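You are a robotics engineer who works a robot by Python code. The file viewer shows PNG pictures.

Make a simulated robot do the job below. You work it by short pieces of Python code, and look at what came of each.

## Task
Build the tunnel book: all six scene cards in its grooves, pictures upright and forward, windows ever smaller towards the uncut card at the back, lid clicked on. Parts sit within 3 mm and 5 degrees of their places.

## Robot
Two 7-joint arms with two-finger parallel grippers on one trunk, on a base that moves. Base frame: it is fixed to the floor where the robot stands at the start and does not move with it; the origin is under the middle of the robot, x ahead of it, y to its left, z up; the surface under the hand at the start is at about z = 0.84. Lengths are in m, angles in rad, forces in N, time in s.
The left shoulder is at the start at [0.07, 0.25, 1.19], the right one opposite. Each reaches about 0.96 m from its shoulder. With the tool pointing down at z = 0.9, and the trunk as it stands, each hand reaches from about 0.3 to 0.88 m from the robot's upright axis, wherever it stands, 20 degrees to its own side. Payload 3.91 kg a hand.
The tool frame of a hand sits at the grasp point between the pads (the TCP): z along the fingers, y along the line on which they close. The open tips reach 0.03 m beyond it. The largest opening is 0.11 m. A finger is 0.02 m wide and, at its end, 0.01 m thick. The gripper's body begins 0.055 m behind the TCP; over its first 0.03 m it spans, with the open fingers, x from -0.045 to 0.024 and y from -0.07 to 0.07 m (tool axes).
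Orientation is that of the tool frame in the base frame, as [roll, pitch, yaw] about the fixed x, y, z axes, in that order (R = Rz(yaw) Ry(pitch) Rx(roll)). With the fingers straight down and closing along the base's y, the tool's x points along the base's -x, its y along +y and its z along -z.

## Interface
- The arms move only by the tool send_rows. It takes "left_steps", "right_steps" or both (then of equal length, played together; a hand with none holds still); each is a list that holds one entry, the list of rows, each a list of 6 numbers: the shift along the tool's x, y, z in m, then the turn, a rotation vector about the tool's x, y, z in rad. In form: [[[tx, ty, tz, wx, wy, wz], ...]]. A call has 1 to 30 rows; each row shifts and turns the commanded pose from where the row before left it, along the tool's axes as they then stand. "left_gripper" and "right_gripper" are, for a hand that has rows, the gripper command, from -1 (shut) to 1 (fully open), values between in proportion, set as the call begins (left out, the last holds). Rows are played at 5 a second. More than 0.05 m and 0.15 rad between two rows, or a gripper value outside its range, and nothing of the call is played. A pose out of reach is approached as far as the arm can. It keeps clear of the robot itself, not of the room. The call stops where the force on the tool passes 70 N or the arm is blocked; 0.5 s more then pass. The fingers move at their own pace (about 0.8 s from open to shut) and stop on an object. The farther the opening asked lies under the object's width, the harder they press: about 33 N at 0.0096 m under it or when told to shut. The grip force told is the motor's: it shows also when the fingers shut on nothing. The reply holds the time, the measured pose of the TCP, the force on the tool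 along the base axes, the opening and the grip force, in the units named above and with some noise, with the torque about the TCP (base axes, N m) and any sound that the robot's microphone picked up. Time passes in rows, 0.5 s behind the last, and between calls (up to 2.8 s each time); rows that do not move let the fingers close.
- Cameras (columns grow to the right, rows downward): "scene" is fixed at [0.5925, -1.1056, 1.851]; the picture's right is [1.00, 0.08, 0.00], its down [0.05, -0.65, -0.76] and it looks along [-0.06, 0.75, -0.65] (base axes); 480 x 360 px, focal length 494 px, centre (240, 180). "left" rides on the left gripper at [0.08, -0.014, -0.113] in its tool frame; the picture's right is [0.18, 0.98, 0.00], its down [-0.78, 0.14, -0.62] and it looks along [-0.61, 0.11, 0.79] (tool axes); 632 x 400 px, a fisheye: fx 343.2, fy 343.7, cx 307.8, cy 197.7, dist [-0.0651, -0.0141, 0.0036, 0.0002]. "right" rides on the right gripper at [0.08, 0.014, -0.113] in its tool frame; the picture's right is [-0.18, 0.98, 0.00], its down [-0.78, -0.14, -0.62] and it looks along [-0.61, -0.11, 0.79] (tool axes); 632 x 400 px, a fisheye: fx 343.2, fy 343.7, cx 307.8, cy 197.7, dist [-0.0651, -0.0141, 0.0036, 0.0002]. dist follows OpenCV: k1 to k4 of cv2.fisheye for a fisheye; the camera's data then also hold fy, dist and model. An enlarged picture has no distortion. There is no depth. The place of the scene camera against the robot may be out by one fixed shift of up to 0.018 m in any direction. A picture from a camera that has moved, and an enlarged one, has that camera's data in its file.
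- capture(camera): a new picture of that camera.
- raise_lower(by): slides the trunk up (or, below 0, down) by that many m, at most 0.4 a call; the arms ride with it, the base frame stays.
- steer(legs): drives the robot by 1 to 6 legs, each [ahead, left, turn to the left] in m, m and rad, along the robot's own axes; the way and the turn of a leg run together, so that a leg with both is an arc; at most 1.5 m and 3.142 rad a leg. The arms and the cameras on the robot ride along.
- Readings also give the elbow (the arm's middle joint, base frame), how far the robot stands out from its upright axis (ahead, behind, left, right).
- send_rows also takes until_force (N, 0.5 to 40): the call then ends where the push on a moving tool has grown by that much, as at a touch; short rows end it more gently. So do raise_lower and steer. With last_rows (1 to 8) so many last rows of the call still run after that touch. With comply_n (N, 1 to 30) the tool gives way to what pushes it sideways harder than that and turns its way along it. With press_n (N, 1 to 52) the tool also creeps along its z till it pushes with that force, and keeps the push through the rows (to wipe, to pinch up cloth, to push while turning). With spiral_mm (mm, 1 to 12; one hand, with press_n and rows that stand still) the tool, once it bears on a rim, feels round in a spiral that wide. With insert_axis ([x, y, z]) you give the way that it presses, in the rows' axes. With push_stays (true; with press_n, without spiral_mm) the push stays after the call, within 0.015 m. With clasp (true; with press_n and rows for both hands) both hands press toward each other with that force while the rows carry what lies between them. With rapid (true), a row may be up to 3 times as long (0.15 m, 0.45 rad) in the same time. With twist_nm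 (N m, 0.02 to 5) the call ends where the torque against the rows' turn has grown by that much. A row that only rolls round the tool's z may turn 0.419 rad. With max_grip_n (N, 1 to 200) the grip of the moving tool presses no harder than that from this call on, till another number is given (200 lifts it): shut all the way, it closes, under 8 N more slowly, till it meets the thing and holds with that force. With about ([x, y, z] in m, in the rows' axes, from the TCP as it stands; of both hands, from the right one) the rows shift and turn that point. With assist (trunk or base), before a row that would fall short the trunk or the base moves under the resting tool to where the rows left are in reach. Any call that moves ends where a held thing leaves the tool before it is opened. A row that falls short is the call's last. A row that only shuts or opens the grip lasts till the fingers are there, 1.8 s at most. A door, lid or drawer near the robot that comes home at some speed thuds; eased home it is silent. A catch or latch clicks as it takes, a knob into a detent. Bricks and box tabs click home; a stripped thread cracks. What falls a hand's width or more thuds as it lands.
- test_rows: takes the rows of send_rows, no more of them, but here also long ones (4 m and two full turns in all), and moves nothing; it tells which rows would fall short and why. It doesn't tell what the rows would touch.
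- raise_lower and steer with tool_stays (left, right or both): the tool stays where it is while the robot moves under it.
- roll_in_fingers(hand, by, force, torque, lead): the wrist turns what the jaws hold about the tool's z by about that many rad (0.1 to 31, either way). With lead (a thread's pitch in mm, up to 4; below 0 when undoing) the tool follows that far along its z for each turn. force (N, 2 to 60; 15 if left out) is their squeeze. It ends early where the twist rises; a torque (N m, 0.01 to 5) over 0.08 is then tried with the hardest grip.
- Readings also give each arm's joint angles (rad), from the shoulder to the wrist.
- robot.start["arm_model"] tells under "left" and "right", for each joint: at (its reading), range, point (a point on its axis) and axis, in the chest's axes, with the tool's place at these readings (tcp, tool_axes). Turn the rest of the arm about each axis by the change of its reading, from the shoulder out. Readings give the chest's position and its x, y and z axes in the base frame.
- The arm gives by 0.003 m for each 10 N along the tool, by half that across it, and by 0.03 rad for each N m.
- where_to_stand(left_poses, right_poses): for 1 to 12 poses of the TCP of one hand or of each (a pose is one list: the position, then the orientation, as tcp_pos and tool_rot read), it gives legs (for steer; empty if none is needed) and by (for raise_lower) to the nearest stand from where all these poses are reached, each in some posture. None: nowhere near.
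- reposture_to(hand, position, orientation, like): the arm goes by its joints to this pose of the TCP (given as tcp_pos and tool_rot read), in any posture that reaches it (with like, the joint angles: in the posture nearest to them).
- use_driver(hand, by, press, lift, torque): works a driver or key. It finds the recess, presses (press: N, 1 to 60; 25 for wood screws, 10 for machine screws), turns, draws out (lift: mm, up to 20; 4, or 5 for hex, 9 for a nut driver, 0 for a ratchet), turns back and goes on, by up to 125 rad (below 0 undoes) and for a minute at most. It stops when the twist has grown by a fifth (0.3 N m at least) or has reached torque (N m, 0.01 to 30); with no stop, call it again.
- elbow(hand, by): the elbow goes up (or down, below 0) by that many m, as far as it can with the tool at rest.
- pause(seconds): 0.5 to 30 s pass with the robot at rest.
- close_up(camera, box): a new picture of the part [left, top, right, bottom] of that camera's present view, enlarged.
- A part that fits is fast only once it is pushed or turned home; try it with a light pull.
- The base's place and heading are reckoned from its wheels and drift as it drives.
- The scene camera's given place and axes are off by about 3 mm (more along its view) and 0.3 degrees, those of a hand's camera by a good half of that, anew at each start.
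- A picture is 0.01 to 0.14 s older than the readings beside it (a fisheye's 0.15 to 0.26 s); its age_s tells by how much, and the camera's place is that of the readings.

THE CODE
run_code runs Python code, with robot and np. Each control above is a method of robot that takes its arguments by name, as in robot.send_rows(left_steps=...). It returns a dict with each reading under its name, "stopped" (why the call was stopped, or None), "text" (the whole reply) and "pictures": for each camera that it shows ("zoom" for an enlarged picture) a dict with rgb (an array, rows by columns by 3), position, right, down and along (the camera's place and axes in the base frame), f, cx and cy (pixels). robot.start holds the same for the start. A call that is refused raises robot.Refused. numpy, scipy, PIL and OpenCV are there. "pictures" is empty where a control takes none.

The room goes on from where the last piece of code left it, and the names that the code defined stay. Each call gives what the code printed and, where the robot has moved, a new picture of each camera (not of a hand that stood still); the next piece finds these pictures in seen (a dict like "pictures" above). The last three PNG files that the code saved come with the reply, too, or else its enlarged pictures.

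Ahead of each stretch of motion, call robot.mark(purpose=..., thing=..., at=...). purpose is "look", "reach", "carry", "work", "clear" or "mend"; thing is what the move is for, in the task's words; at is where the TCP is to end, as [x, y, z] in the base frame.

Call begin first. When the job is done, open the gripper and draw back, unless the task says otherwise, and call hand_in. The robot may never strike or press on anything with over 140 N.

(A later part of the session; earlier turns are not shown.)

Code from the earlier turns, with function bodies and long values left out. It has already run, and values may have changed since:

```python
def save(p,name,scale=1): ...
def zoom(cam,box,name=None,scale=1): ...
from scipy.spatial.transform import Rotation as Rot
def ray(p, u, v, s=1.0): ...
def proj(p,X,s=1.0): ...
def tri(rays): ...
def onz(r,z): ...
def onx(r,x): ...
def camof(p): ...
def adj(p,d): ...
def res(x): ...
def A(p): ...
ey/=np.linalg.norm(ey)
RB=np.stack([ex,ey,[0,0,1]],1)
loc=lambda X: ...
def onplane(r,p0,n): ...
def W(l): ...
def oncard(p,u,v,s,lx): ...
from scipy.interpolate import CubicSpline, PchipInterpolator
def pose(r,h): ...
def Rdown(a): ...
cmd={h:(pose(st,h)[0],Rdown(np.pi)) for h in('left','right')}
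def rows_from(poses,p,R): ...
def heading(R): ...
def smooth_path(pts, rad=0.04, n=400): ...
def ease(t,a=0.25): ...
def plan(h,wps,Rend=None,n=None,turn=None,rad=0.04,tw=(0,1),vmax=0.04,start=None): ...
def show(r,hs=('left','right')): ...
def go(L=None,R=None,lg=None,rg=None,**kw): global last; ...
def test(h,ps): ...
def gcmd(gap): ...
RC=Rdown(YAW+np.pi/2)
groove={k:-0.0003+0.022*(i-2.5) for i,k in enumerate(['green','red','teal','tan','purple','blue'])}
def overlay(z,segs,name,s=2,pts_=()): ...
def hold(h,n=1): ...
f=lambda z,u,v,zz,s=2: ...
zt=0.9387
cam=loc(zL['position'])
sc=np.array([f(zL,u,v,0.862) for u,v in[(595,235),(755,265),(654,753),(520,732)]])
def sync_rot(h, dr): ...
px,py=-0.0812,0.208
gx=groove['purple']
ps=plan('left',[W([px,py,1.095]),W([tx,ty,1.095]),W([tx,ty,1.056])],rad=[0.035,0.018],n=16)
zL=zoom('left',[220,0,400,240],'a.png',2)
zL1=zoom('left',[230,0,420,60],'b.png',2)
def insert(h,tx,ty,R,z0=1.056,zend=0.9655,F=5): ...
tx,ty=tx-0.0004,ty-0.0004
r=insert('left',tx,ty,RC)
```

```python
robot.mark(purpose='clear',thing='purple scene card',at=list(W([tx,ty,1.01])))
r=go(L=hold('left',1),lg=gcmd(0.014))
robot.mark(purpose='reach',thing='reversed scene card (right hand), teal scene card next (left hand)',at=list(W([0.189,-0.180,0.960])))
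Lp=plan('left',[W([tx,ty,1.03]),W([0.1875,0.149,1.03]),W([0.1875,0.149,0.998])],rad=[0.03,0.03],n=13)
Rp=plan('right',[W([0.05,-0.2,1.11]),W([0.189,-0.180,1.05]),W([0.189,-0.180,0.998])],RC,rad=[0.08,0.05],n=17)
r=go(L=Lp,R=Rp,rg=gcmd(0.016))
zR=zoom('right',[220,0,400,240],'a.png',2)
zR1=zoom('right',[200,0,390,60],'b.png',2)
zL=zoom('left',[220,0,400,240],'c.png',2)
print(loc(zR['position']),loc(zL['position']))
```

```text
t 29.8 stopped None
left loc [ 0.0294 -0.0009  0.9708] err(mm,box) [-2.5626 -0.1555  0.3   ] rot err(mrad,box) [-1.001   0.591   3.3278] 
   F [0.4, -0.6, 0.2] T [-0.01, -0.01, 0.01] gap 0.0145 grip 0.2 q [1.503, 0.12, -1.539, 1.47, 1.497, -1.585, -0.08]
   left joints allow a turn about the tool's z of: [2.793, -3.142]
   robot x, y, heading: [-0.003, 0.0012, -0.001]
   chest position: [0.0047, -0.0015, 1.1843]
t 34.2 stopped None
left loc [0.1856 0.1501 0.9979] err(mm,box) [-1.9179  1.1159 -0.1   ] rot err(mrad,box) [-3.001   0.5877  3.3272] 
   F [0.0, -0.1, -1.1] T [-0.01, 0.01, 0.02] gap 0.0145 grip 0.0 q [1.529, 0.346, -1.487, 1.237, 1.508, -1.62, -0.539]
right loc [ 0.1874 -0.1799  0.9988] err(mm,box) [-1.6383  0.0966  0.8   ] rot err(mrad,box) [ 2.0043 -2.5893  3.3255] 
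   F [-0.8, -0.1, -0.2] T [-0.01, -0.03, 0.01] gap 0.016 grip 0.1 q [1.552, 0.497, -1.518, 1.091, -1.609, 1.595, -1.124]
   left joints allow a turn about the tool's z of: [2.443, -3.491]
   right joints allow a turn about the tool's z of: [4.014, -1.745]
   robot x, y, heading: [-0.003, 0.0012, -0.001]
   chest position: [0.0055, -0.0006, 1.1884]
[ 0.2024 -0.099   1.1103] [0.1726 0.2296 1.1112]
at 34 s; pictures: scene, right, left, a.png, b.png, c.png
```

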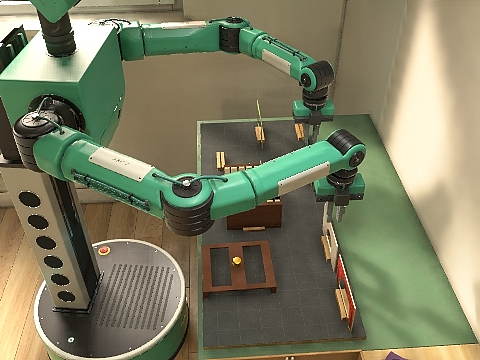

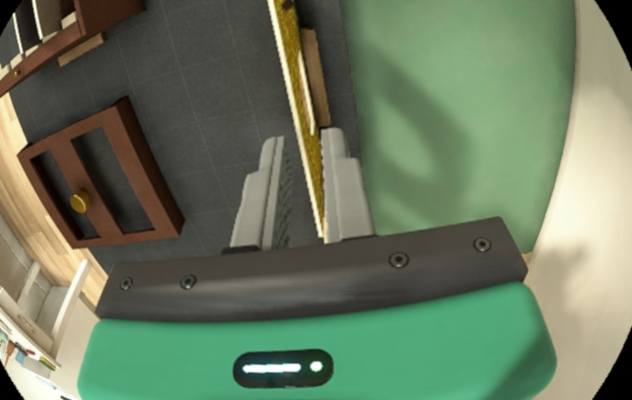

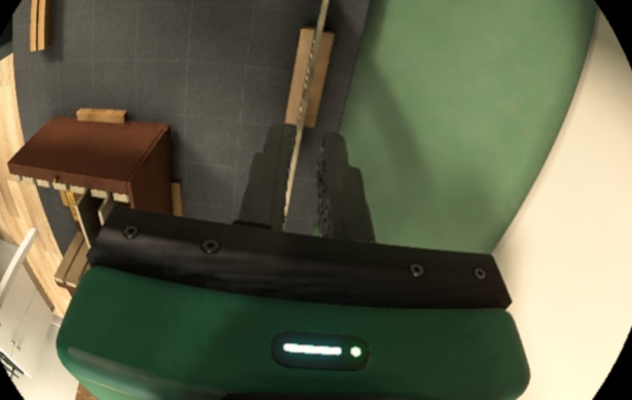

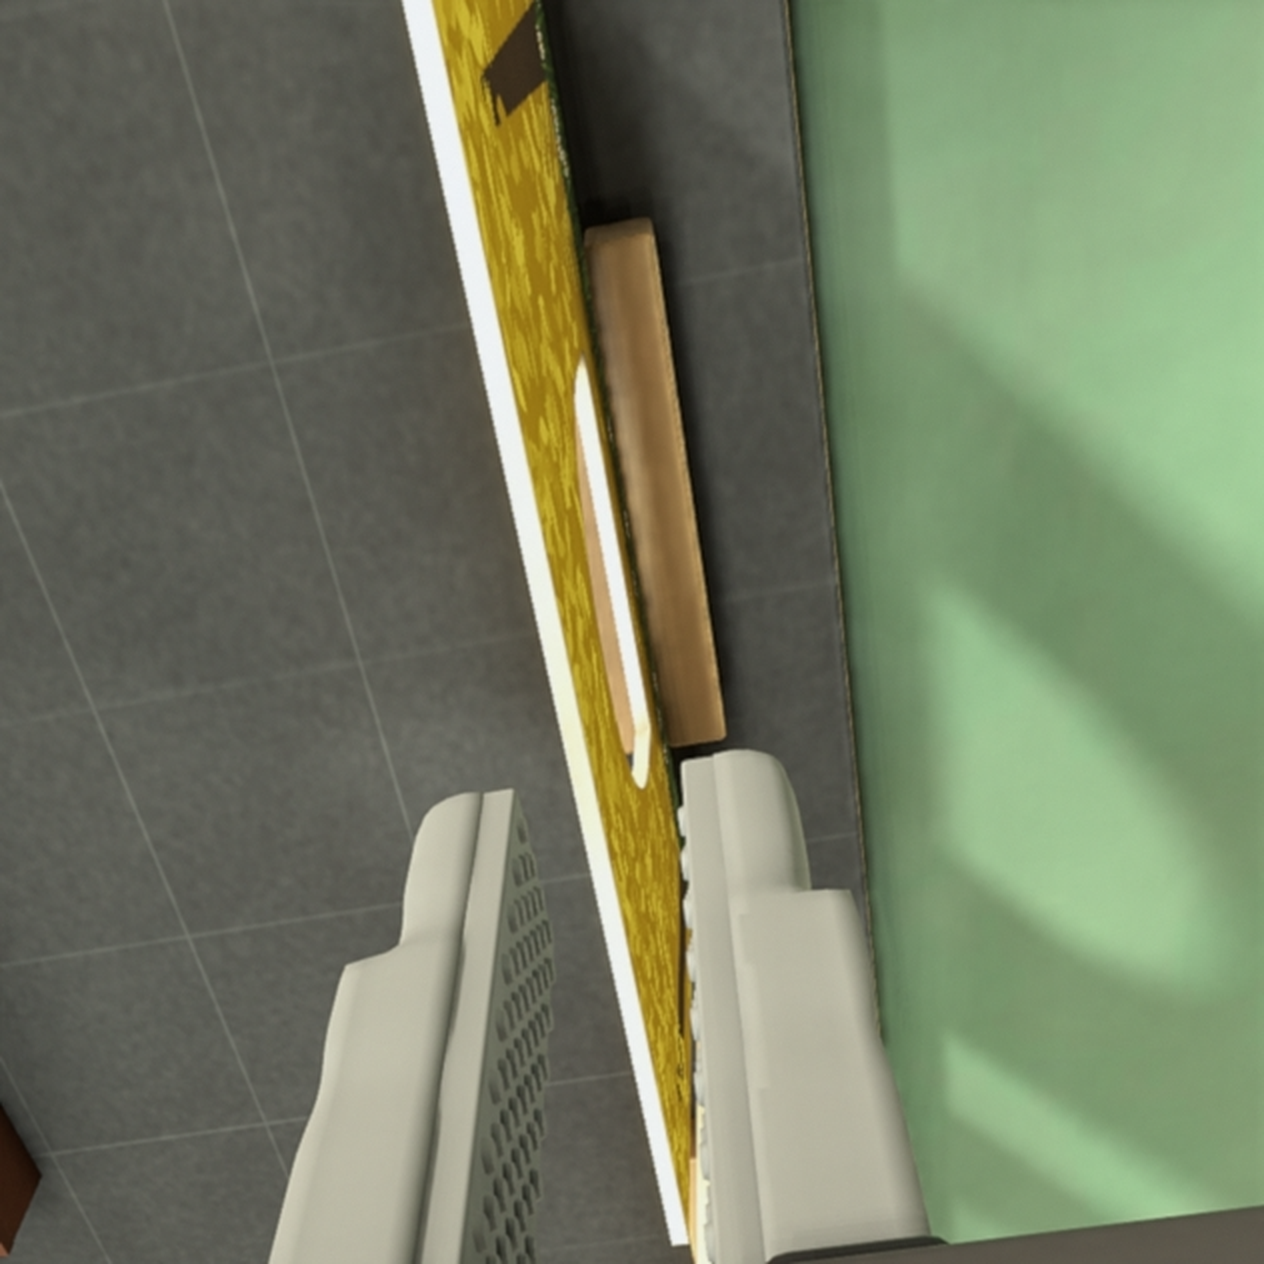

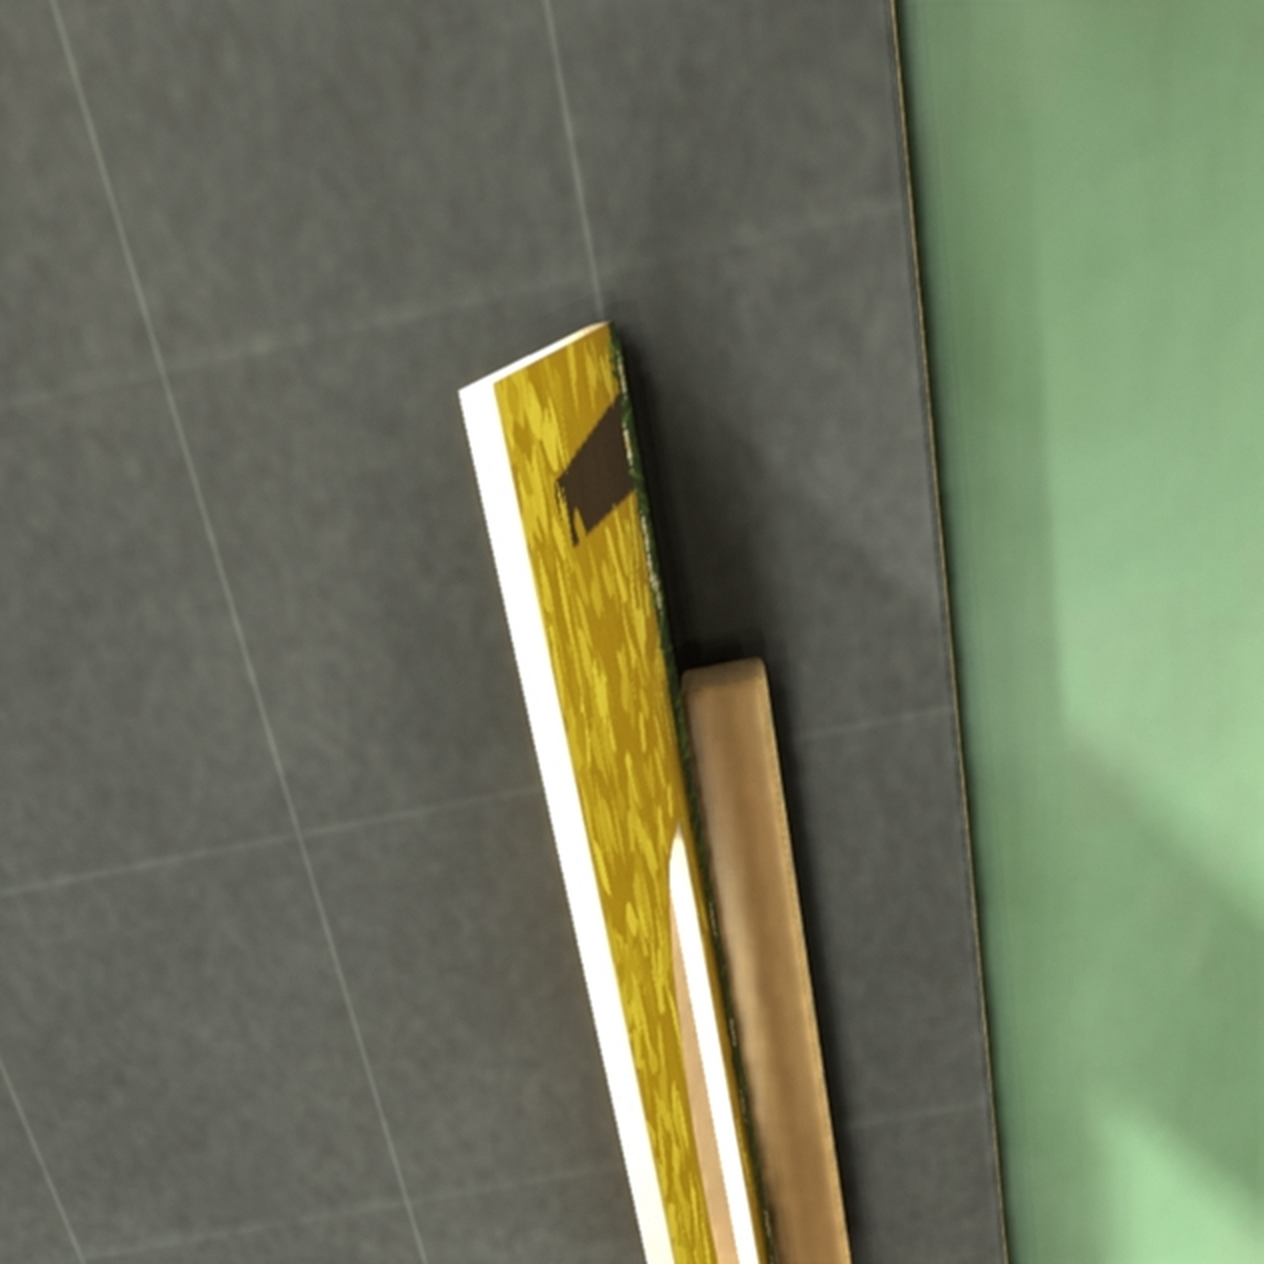

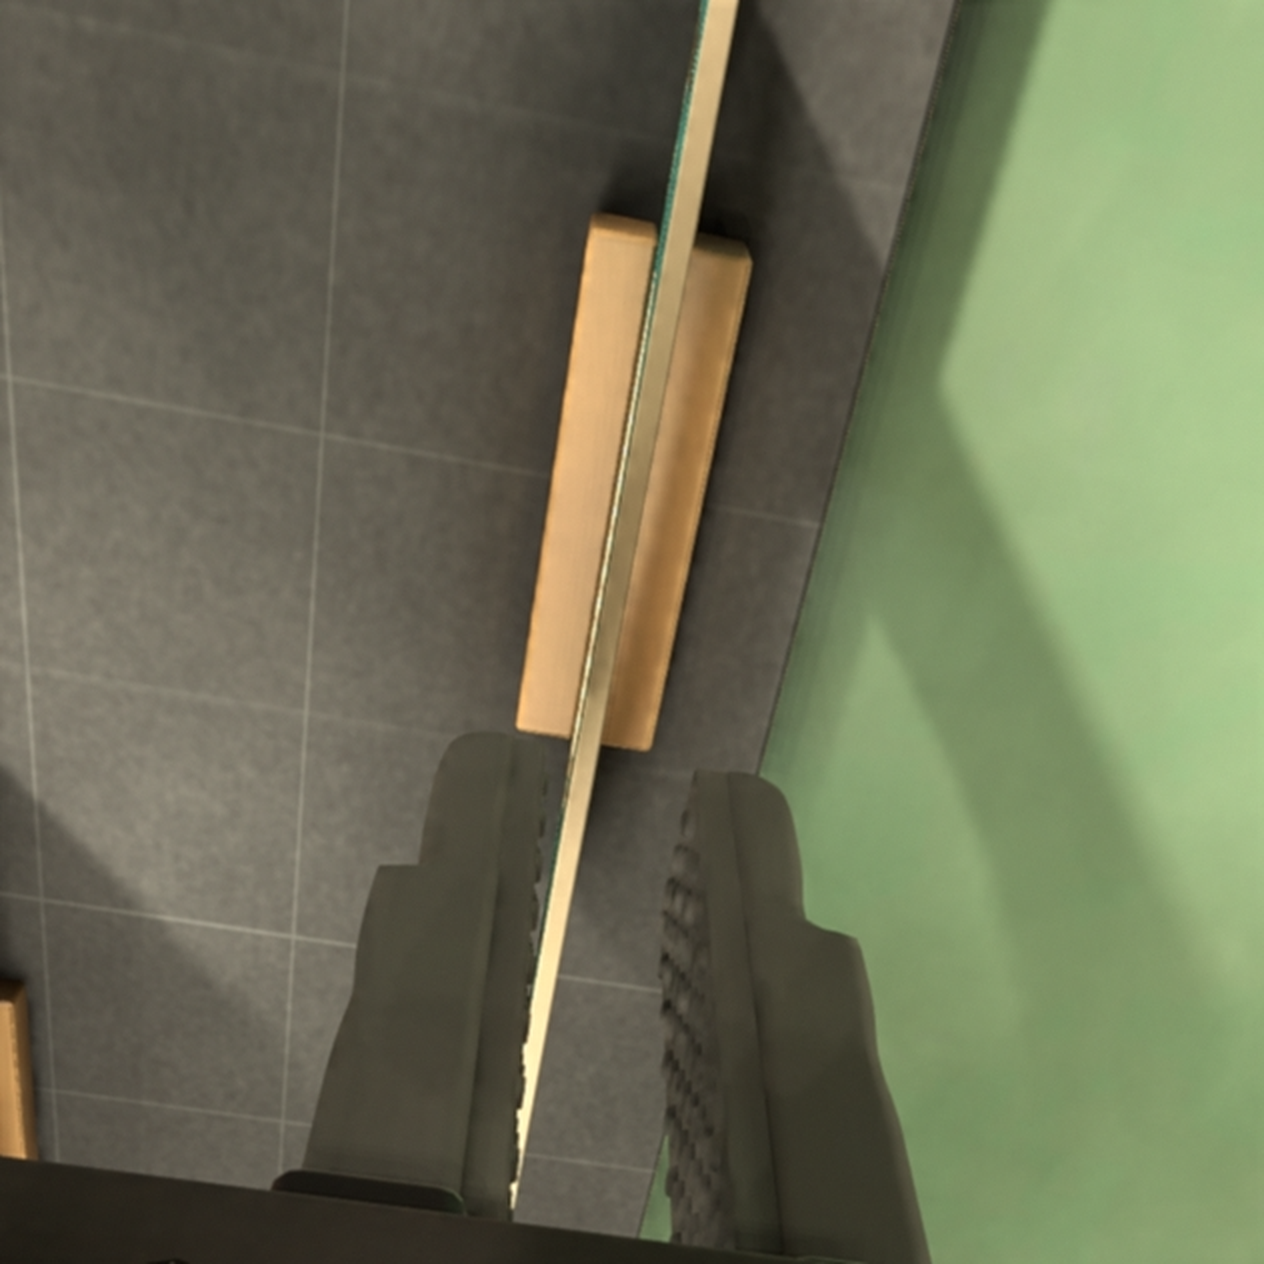

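```python
cam=loc(zR['position']); Rt=cmd['right'][1]
print('tips',[loc(onplane(ray(zR,u,v,2),np.array(zR['position'])-0.07*ey,ey))-cam for u,v in[(514,790),(682,762)]])
print('stand',[f(zR,u,v,0.862)-cam for u,v in[(587,243),(655,231),(726,739),(668,747)]])
print('card top',[f(zR1,u,v,0.95)-cam for u,v in[(458,391),(494,383)]],[f(zR,u,v,0.95)-cam for u,v in[(671,1245),(688,1244)]],'bottom',f(zR1,610,322,0.854)-cam)
print('window',f(zR,584,362,0.877)-cam,f(zR,645,728,0.877)-cam)
camL=loc(zL['position'])
sc=np.array([f(zL,u,v,0.862) for u,v in[(589,231),(752,262),(650,751),(516,729)]]); print('teal rel',sc.mean(0)-camL)
zL1=zoom('left',[230,0,420,60],'b.png',2)
zlid2=zoom('right',[10,85,195,260],'a.png',2)
```

```text
tips [array([-0.0226, -0.07  , -0.1391]), array([-0.0055, -0.07  , -0.1392])]
stand [array([-0.0111, -0.041 , -0.2483]), array([-0.0012, -0.0412, -0.2483]), array([-0.0016, -0.1218, -0.2483]), array([-0.0119, -0.1215, -0.2483])]
card top [array([-0.0194, -0.0053, -0.1603]), array([-0.0168, -0.0053, -0.1603])] [array([-0.0194, -0.1565, -0.1603]), array([-0.017 , -0.1568, -0.1603])] bottom [-0.0129 -0.0054 -0.2563]
window [-0.0137 -0.0533 -0.2333] [-0.0143 -0.1102 -0.2333]
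teal rel [ 0.0154 -0.0809 -0.2492]
at 34 s; pictures: b.png, a.png
```

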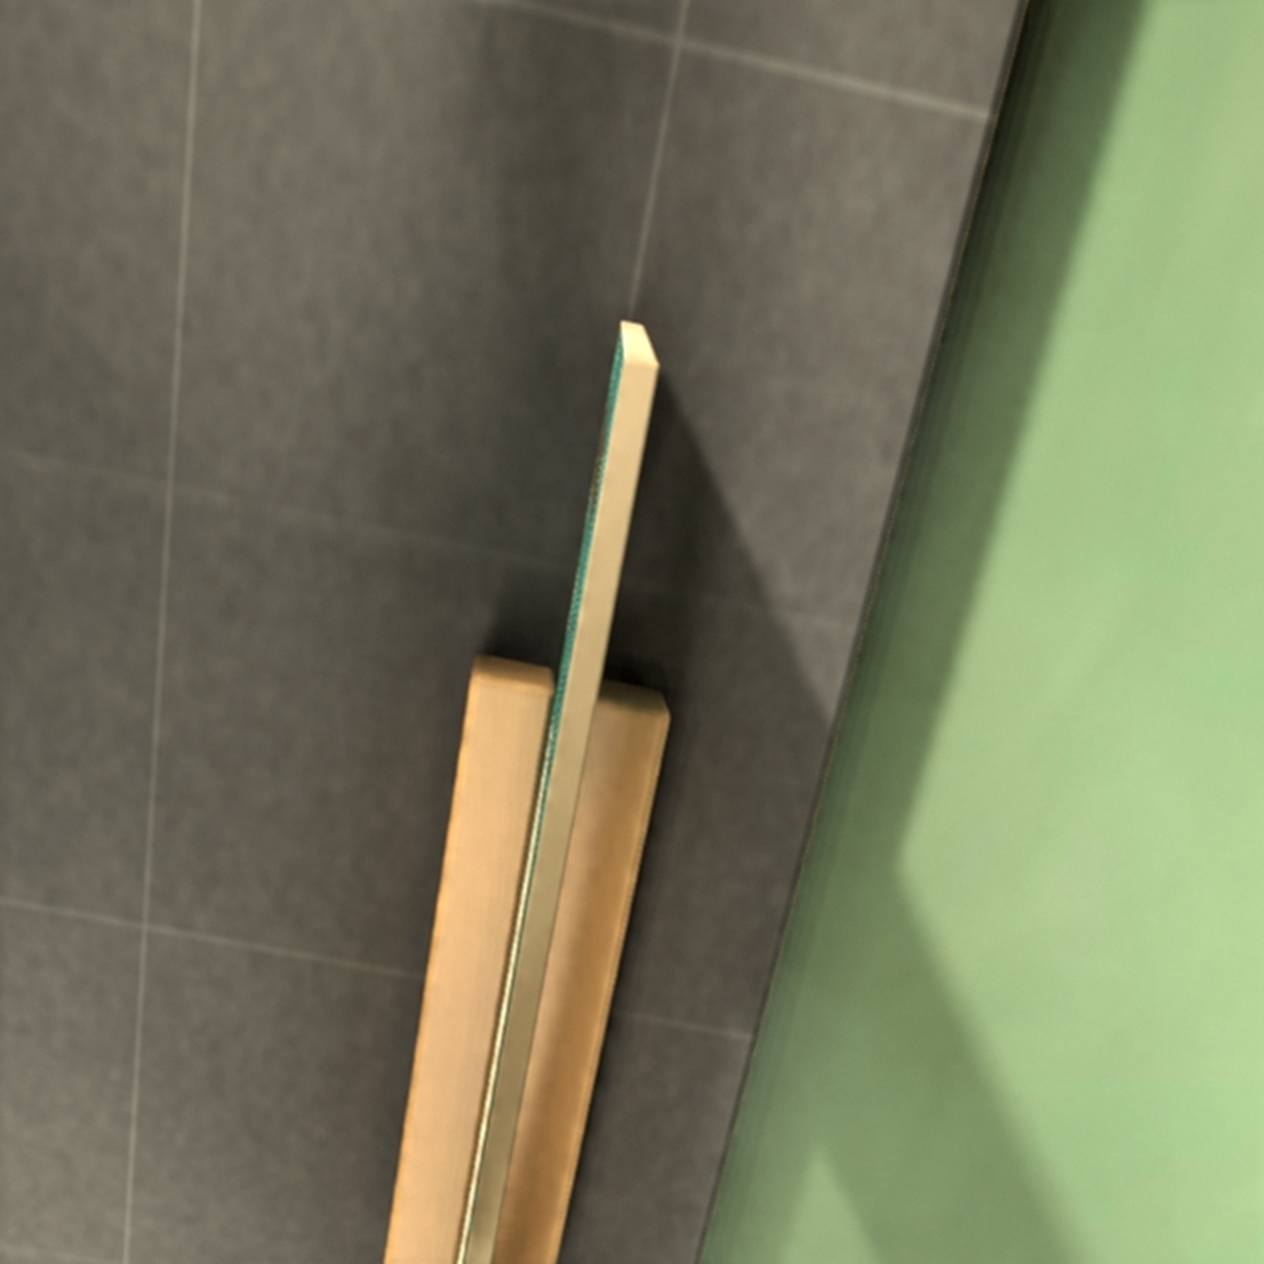

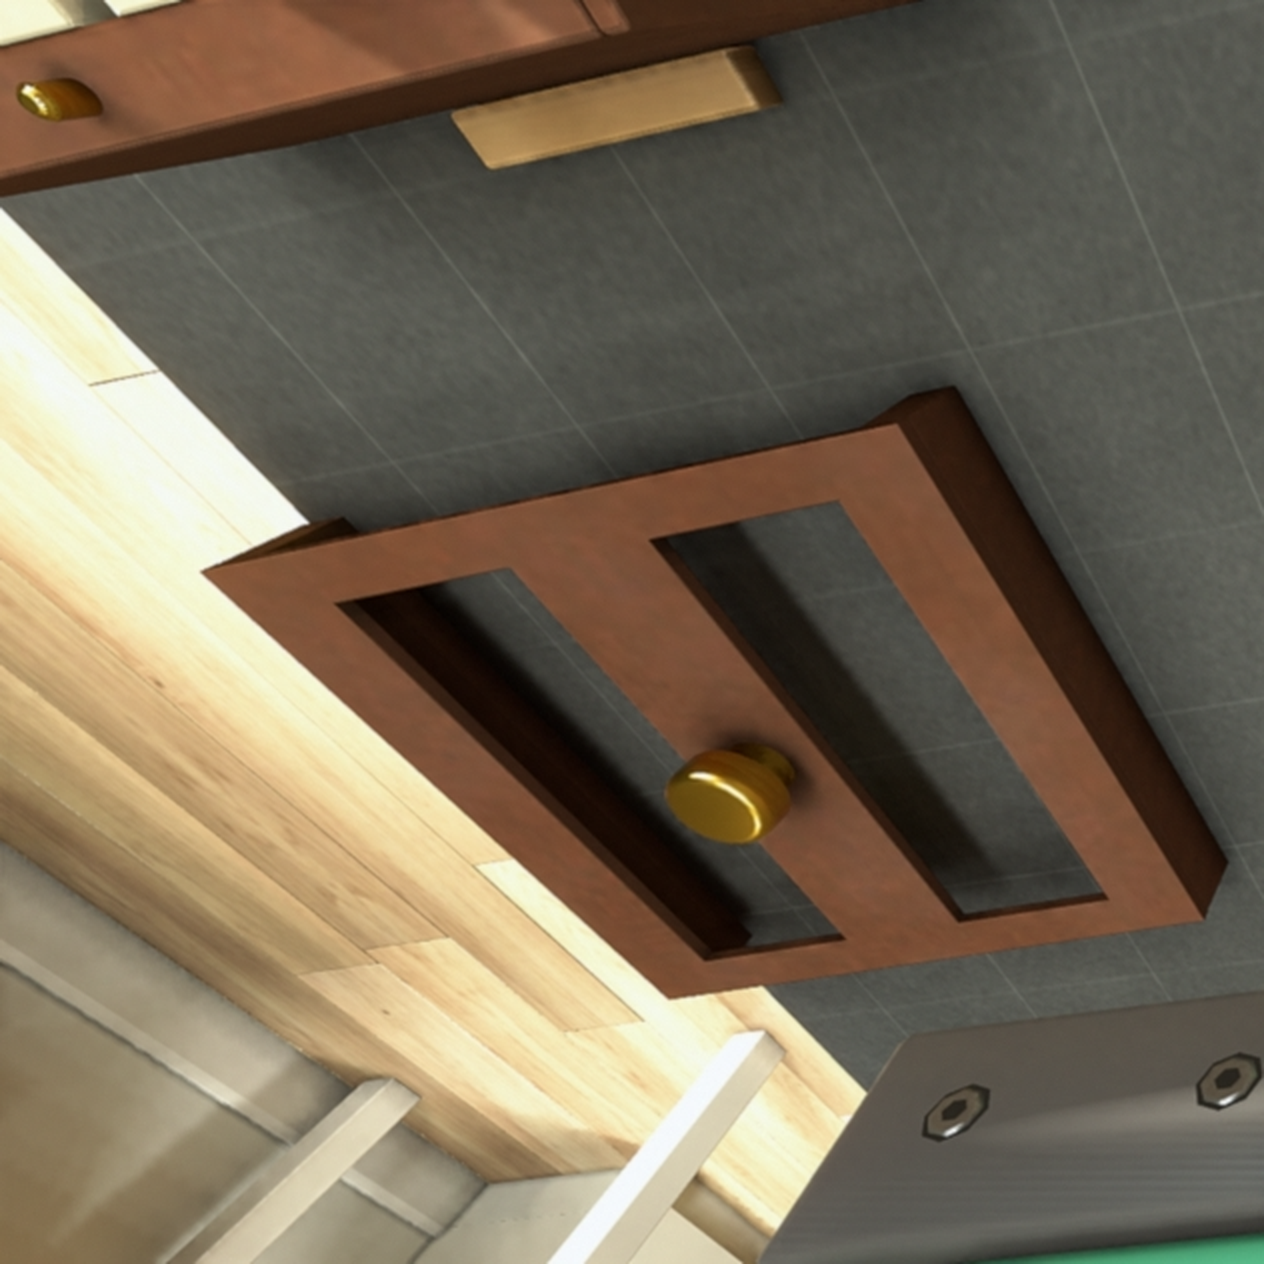

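```python
zL_teal=zL; zL1_teal=zL1
px,py=0.1893,-0.181
robot.mark(purpose='reach',thing='reversed yellow scene card',at=list(W([px,py,0.960])))
r=go(R=plan('right',[W([px,py,0.960])],RC,n=4))
r=go(R=hold('right',1),rg=-1)
assert 0.0005<r['right_finger_gap']<0.004
gx=groove['tan']; tx,ty=gx,0.0
P,Ln=smooth_path([cmd['right'][0],W([px,py,1.095]),W([tx,ty,1.095]),W([tx,ty,1.056])],[0.04,0.018])
sfun=PchipInterpolator([-1,0,1,2,6,25,29,30],[0,0,0.007,0.024,0.115,Ln-0.038,Ln,Ln])
dt=np.array([0,0,0.05,0.10]+[0.142]*20+[0.10,0.05]+[0]*4); dt*=np.pi/dt.sum(); ang=-np.cumsum(dt)
ps=[(np.array([np.interp(sfun(i+1)/Ln*(len(P)-1),np.arange(len(P)),P[:,k]) for k in range(3)]),Rot.from_rotvec([0,0,ang[i]])*RC) for i in range(30)]
print(np.array([list(loc(p))+[a] for (p,_),a in zip(ps,ang)])[[1,2,3,5,8,22,23,24,25,26,27,29]])
robot.mark(purpose='carry',thing='yellow scene card, turned to face forward, into the fourth groove',at=list(W([tx,ty,0.969])))
r=go(R=ps)
zR=zoom('right',[220,0,400,240],'a.png',2)
zR1=zoom('right',[200,0,390,60],'b.png',2)
zL=zoom('left',[0,100,200,280],'c.png',2)
print(loc(zR['position']))
```

```text
t 35.4 stopped None
right loc [ 0.1886 -0.1807  0.9614] err(mm,box) [-0.7354  0.32    1.4   ] rot err(mrad,box) [ 0.0027 -1.5927  3.3281] 
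   F [-0.9, 0.3, 0.5] T [-0.03, -0.02, 0.01] gap 0.016 grip 0.1 q [1.503, 0.496, -1.531, 1.084, -1.63, 1.543, -1.127]
   right joints allow a turn about the tool's z of: [4.189, -1.745]
   robot x, y, heading: [-0.003, 0.0012, -0.001]
   chest position: [0.0057, -0.0005, 1.1884]
t 36.0 stopped None
right loc [ 0.1888 -0.1811  0.9614] err(mm,box) [-0.4945 -0.1181  1.4   ] rot err(mrad,box) [ 2.0026 -1.5893  3.3265] 
   F [-0.1, 0.4, 0.8] T [-0.03, 0.0, 0.01] gap 0.0014 grip 32.9 q [1.503, 0.494, -1.531, 1.08, -1.63, 1.543, -1.131]
   right joints allow a turn about the tool's z of: [4.189, -1.745]
   robot x, y, heading: [-0.003, 0.0012, -0.001]
   chest position: [0.0056, -0.0005, 1.1884]
[[ 0.1893 -0.181   0.984  -0.    ]
 [ 0.1893 -0.181   1.0055 -0.05  ]
 [ 0.1893 -0.181   1.03   -0.1501]
 [ 0.187  -0.1786  1.0746 -0.4342]
 [ 0.1572 -0.1485  1.095  -0.8604]
 [ 0.0299 -0.0195  1.095  -2.8494]
 [ 0.0223 -0.0118  1.095  -2.9915]
 [ 0.0152 -0.0045  1.092  -3.0916]
 [ 0.011  -0.0003  1.082  -3.1416]
 [ 0.0107  0.      1.0696 -3.1416]
 [ 0.0107  0.      1.0599 -3.1416]
 [ 0.0107  0.      1.056  -3.1416]]
t 42.3 stopped None
right loc [0.0093 0.0007 1.0576] err(mm,box) [-1.445   0.6937  1.6   ] rot err(mrad,box) [-1.0007  1.5922  0.92  ] 
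   F [-0.4, 0.7, 0.4] T [-0.01, 0.0, 0.01] gap 0.0014 grip 33.6 q [1.698, 0.513, -1.562, 1.798, -1.45, 1.616, 2.716]
   right joints allow a turn about the tool's z of: [0.349, -5.585]
   robot x, y, heading: [-0.003, 0.0012, -0.001]
   chest position: [0.0056, -0.0009, 1.1852]
[-0.0063 -0.0766  1.1708]
at 42 s; pictures: scene, right, a.png, b.png, c.png
```

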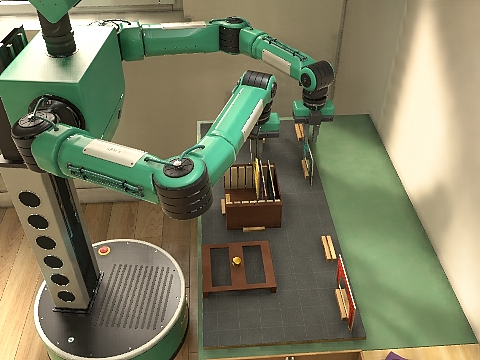

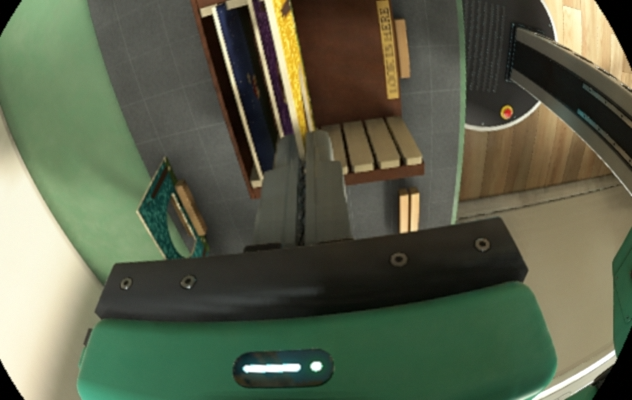

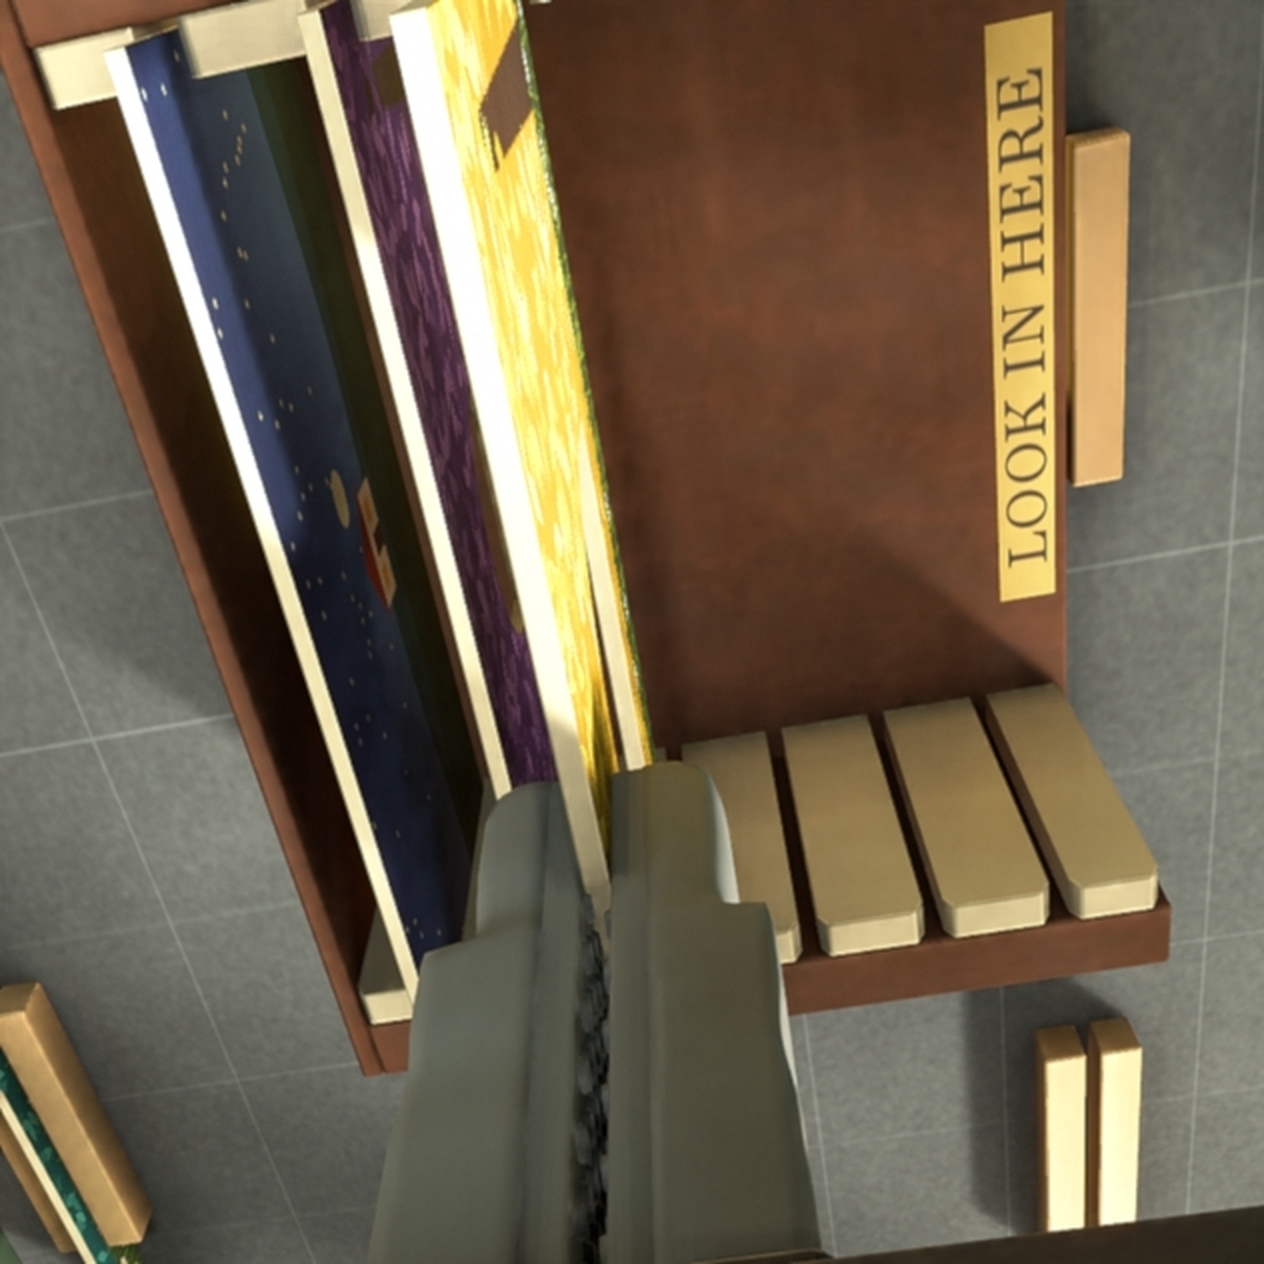

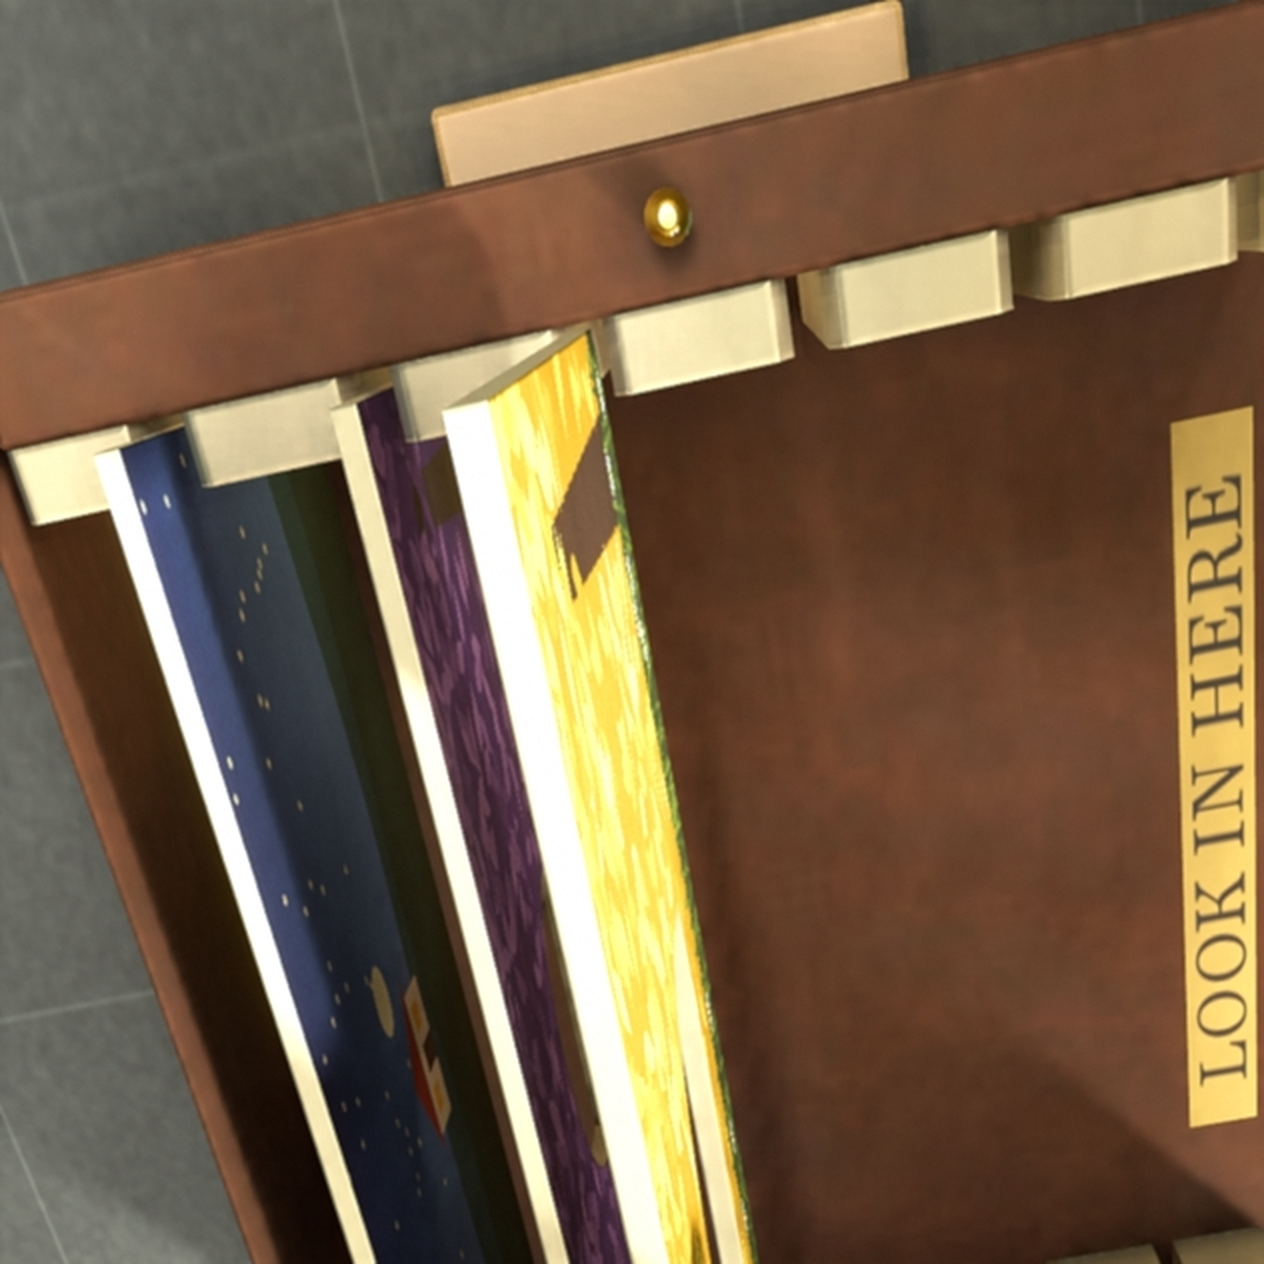

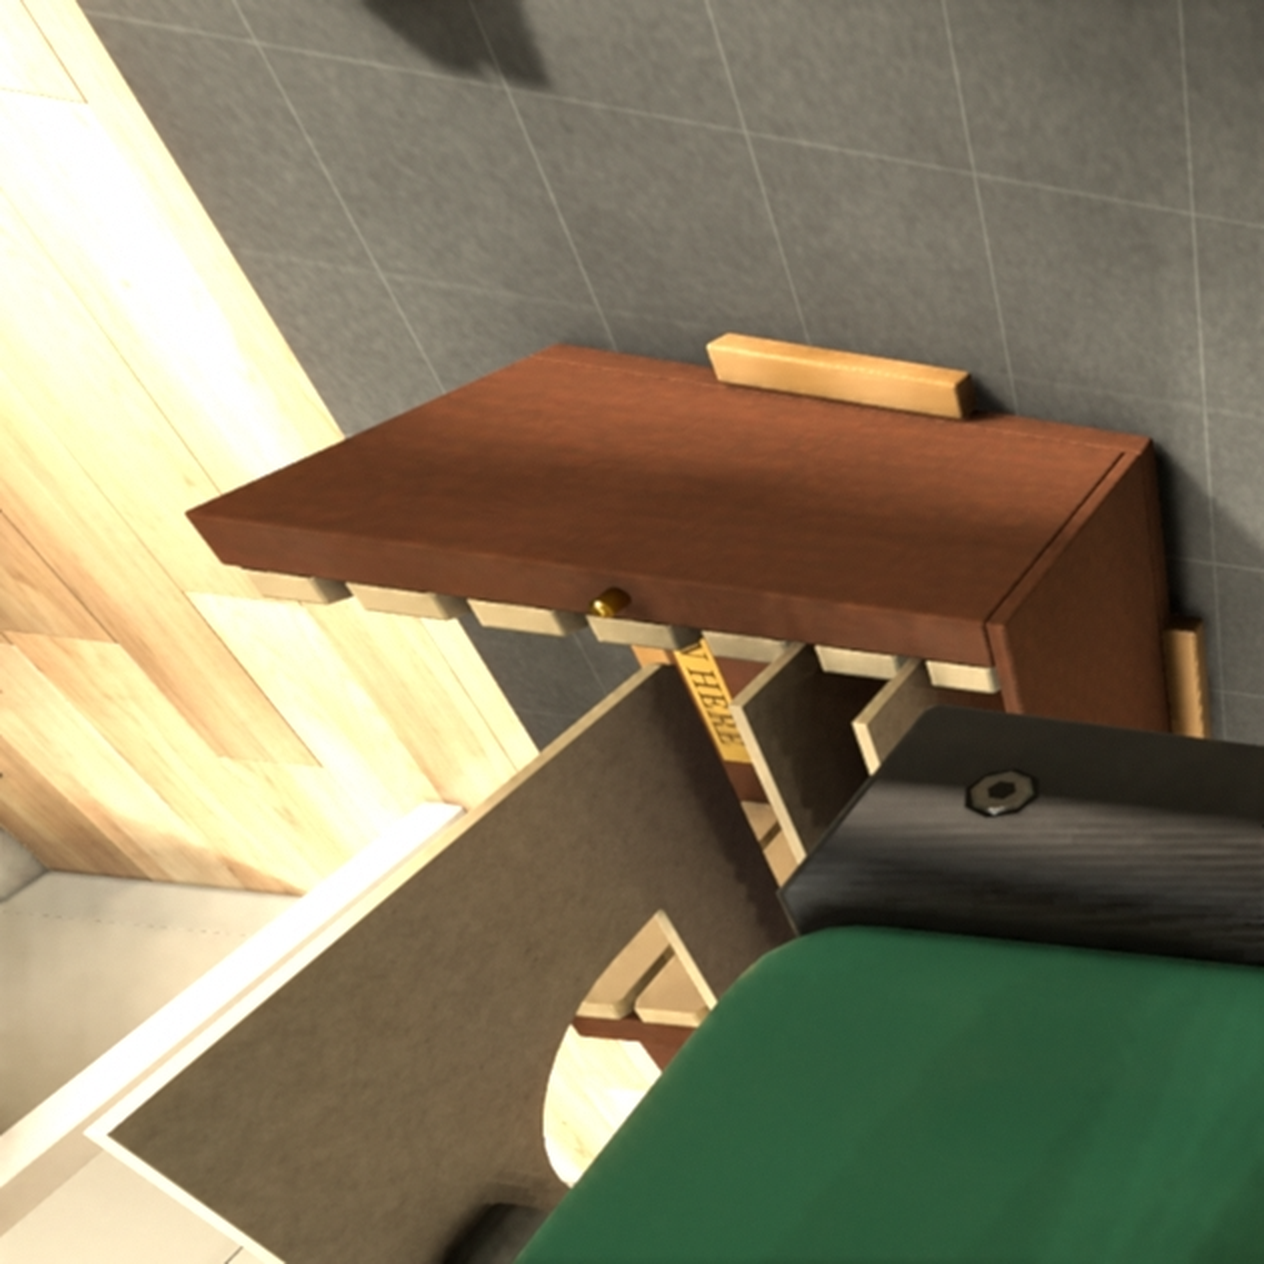

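```python
cam=loc(zR['position']); zb=cam[2]-0.2228; ztop=cam[2]-0.1238
print('near ribs',[f(zR1,u,v,zt) for u,v in[(549,333),(392,366),(614,317),(770,282),(628,395),(781,360),(828,267),(996,232)]])
print('card',[f(zR1,u,v,zb) for u,v in[(591,328),(757,1262)]],[f(zR,u,v,zb) for u,v in[(655,760)]],'top',[f(zR1,u,v,ztop) for u,v in[(444,410),(488,402),(634,1262),(668,1262)]])
print('far ribs',[f(zR,u,v,zt) for u,v in[(831,955),(917,944),(954,937),(1042,927),(1079,918),(1153,908),(793,962)]])
zS=zoom('scene',[232,155,282,208],'c.png',3)
```

```text
near ribs [array([ 0.0116, -0.0719,  0.9387]), array([ 0.0278, -0.0721,  0.9387]), array([ 0.0049, -0.072 ,  0.9387]), array([-0.0108, -0.072 ,  0.9387]), array([ 0.0049, -0.0655,  0.9387]), array([-0.0109, -0.0656,  0.9387]), array([-0.0166, -0.0722,  0.9387]), array([-0.0331, -0.0719,  0.9387])]
card [array([ 0.0068, -0.0718,  0.948 ]), array([0.0072, 0.0259, 0.948 ])] [array([0.0072, 0.0343, 0.948 ])] top [array([ 0.0096, -0.0718,  1.047 ]), array([ 0.0072, -0.0717,  1.047 ]), array([ 0.0098, -0.0212,  1.047 ]), array([ 0.0074, -0.0208,  1.047 ])]
far ribs [array([-0.0173,  0.0829,  0.9387]), array([-0.0328,  0.0833,  0.9387]), array([-0.0394,  0.083 ,  0.9387]), array([-0.055 ,  0.0837,  0.9387]), array([-0.0616,  0.083 ,  0.9387]), array([-0.0745,  0.0832,  0.9387]), array([-0.0104,  0.0832,  0.9387])]
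at 42 s; pictures: c.png
```

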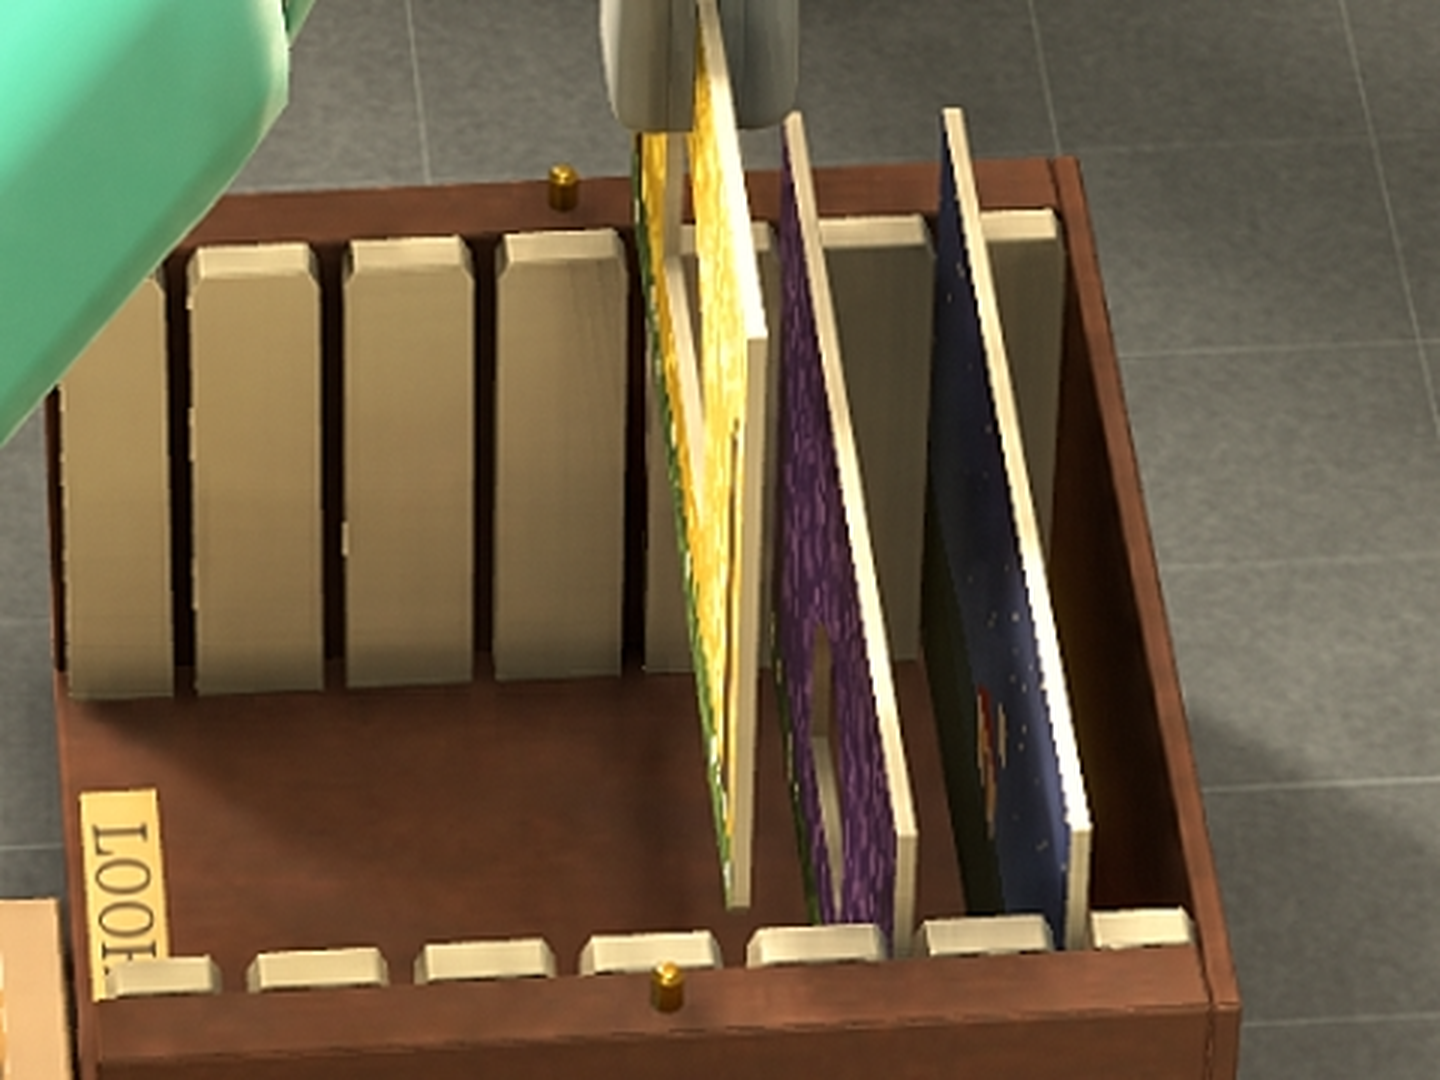

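```python
RC2=cmd['right'][1]
tx,ty=tx-0.0002,ty+0.001
r=insert('right',tx,ty,RC2)
zR1=zoom('right',[200,0,390,60],'b.png',2)
zS=zoom('scene',[225,145,295,215],'c.png',2.5)
```

```text
t 46.8 stopped stopped in row 11 (right hand): the force on the tool changed by as much as was asked; the commanded pose now lies on the row's line, as far along as the tool got
right loc [0.0084 0.0008 0.9712] err(mm,box) [-2.1361 -0.1799  5.7   ] rot err(mrad,box) [1.9975 2.5946 1.9234] 
   F [-0.8, 0.3, 0.7] T [-0.02, 0.03, 0.0] gap 0.0014 grip 33.3 q [1.59, 0.515, -1.651, 1.808, -1.573, 1.497, 2.721]
   right joints allow a turn about the tool's z of: [0.175, -5.585]
   robot x, y, heading: [-0.003, 0.0012, -0.001]
   chest position: [0.0062, 0.0007, 1.1851]
   stopped in row 11 (right hand): the force on the tool changed by as much as was asked; the commanded pose now lies on the row's line, as far along as the tool got
at 47 s; pictures: scene, right, b.png, c.png
```

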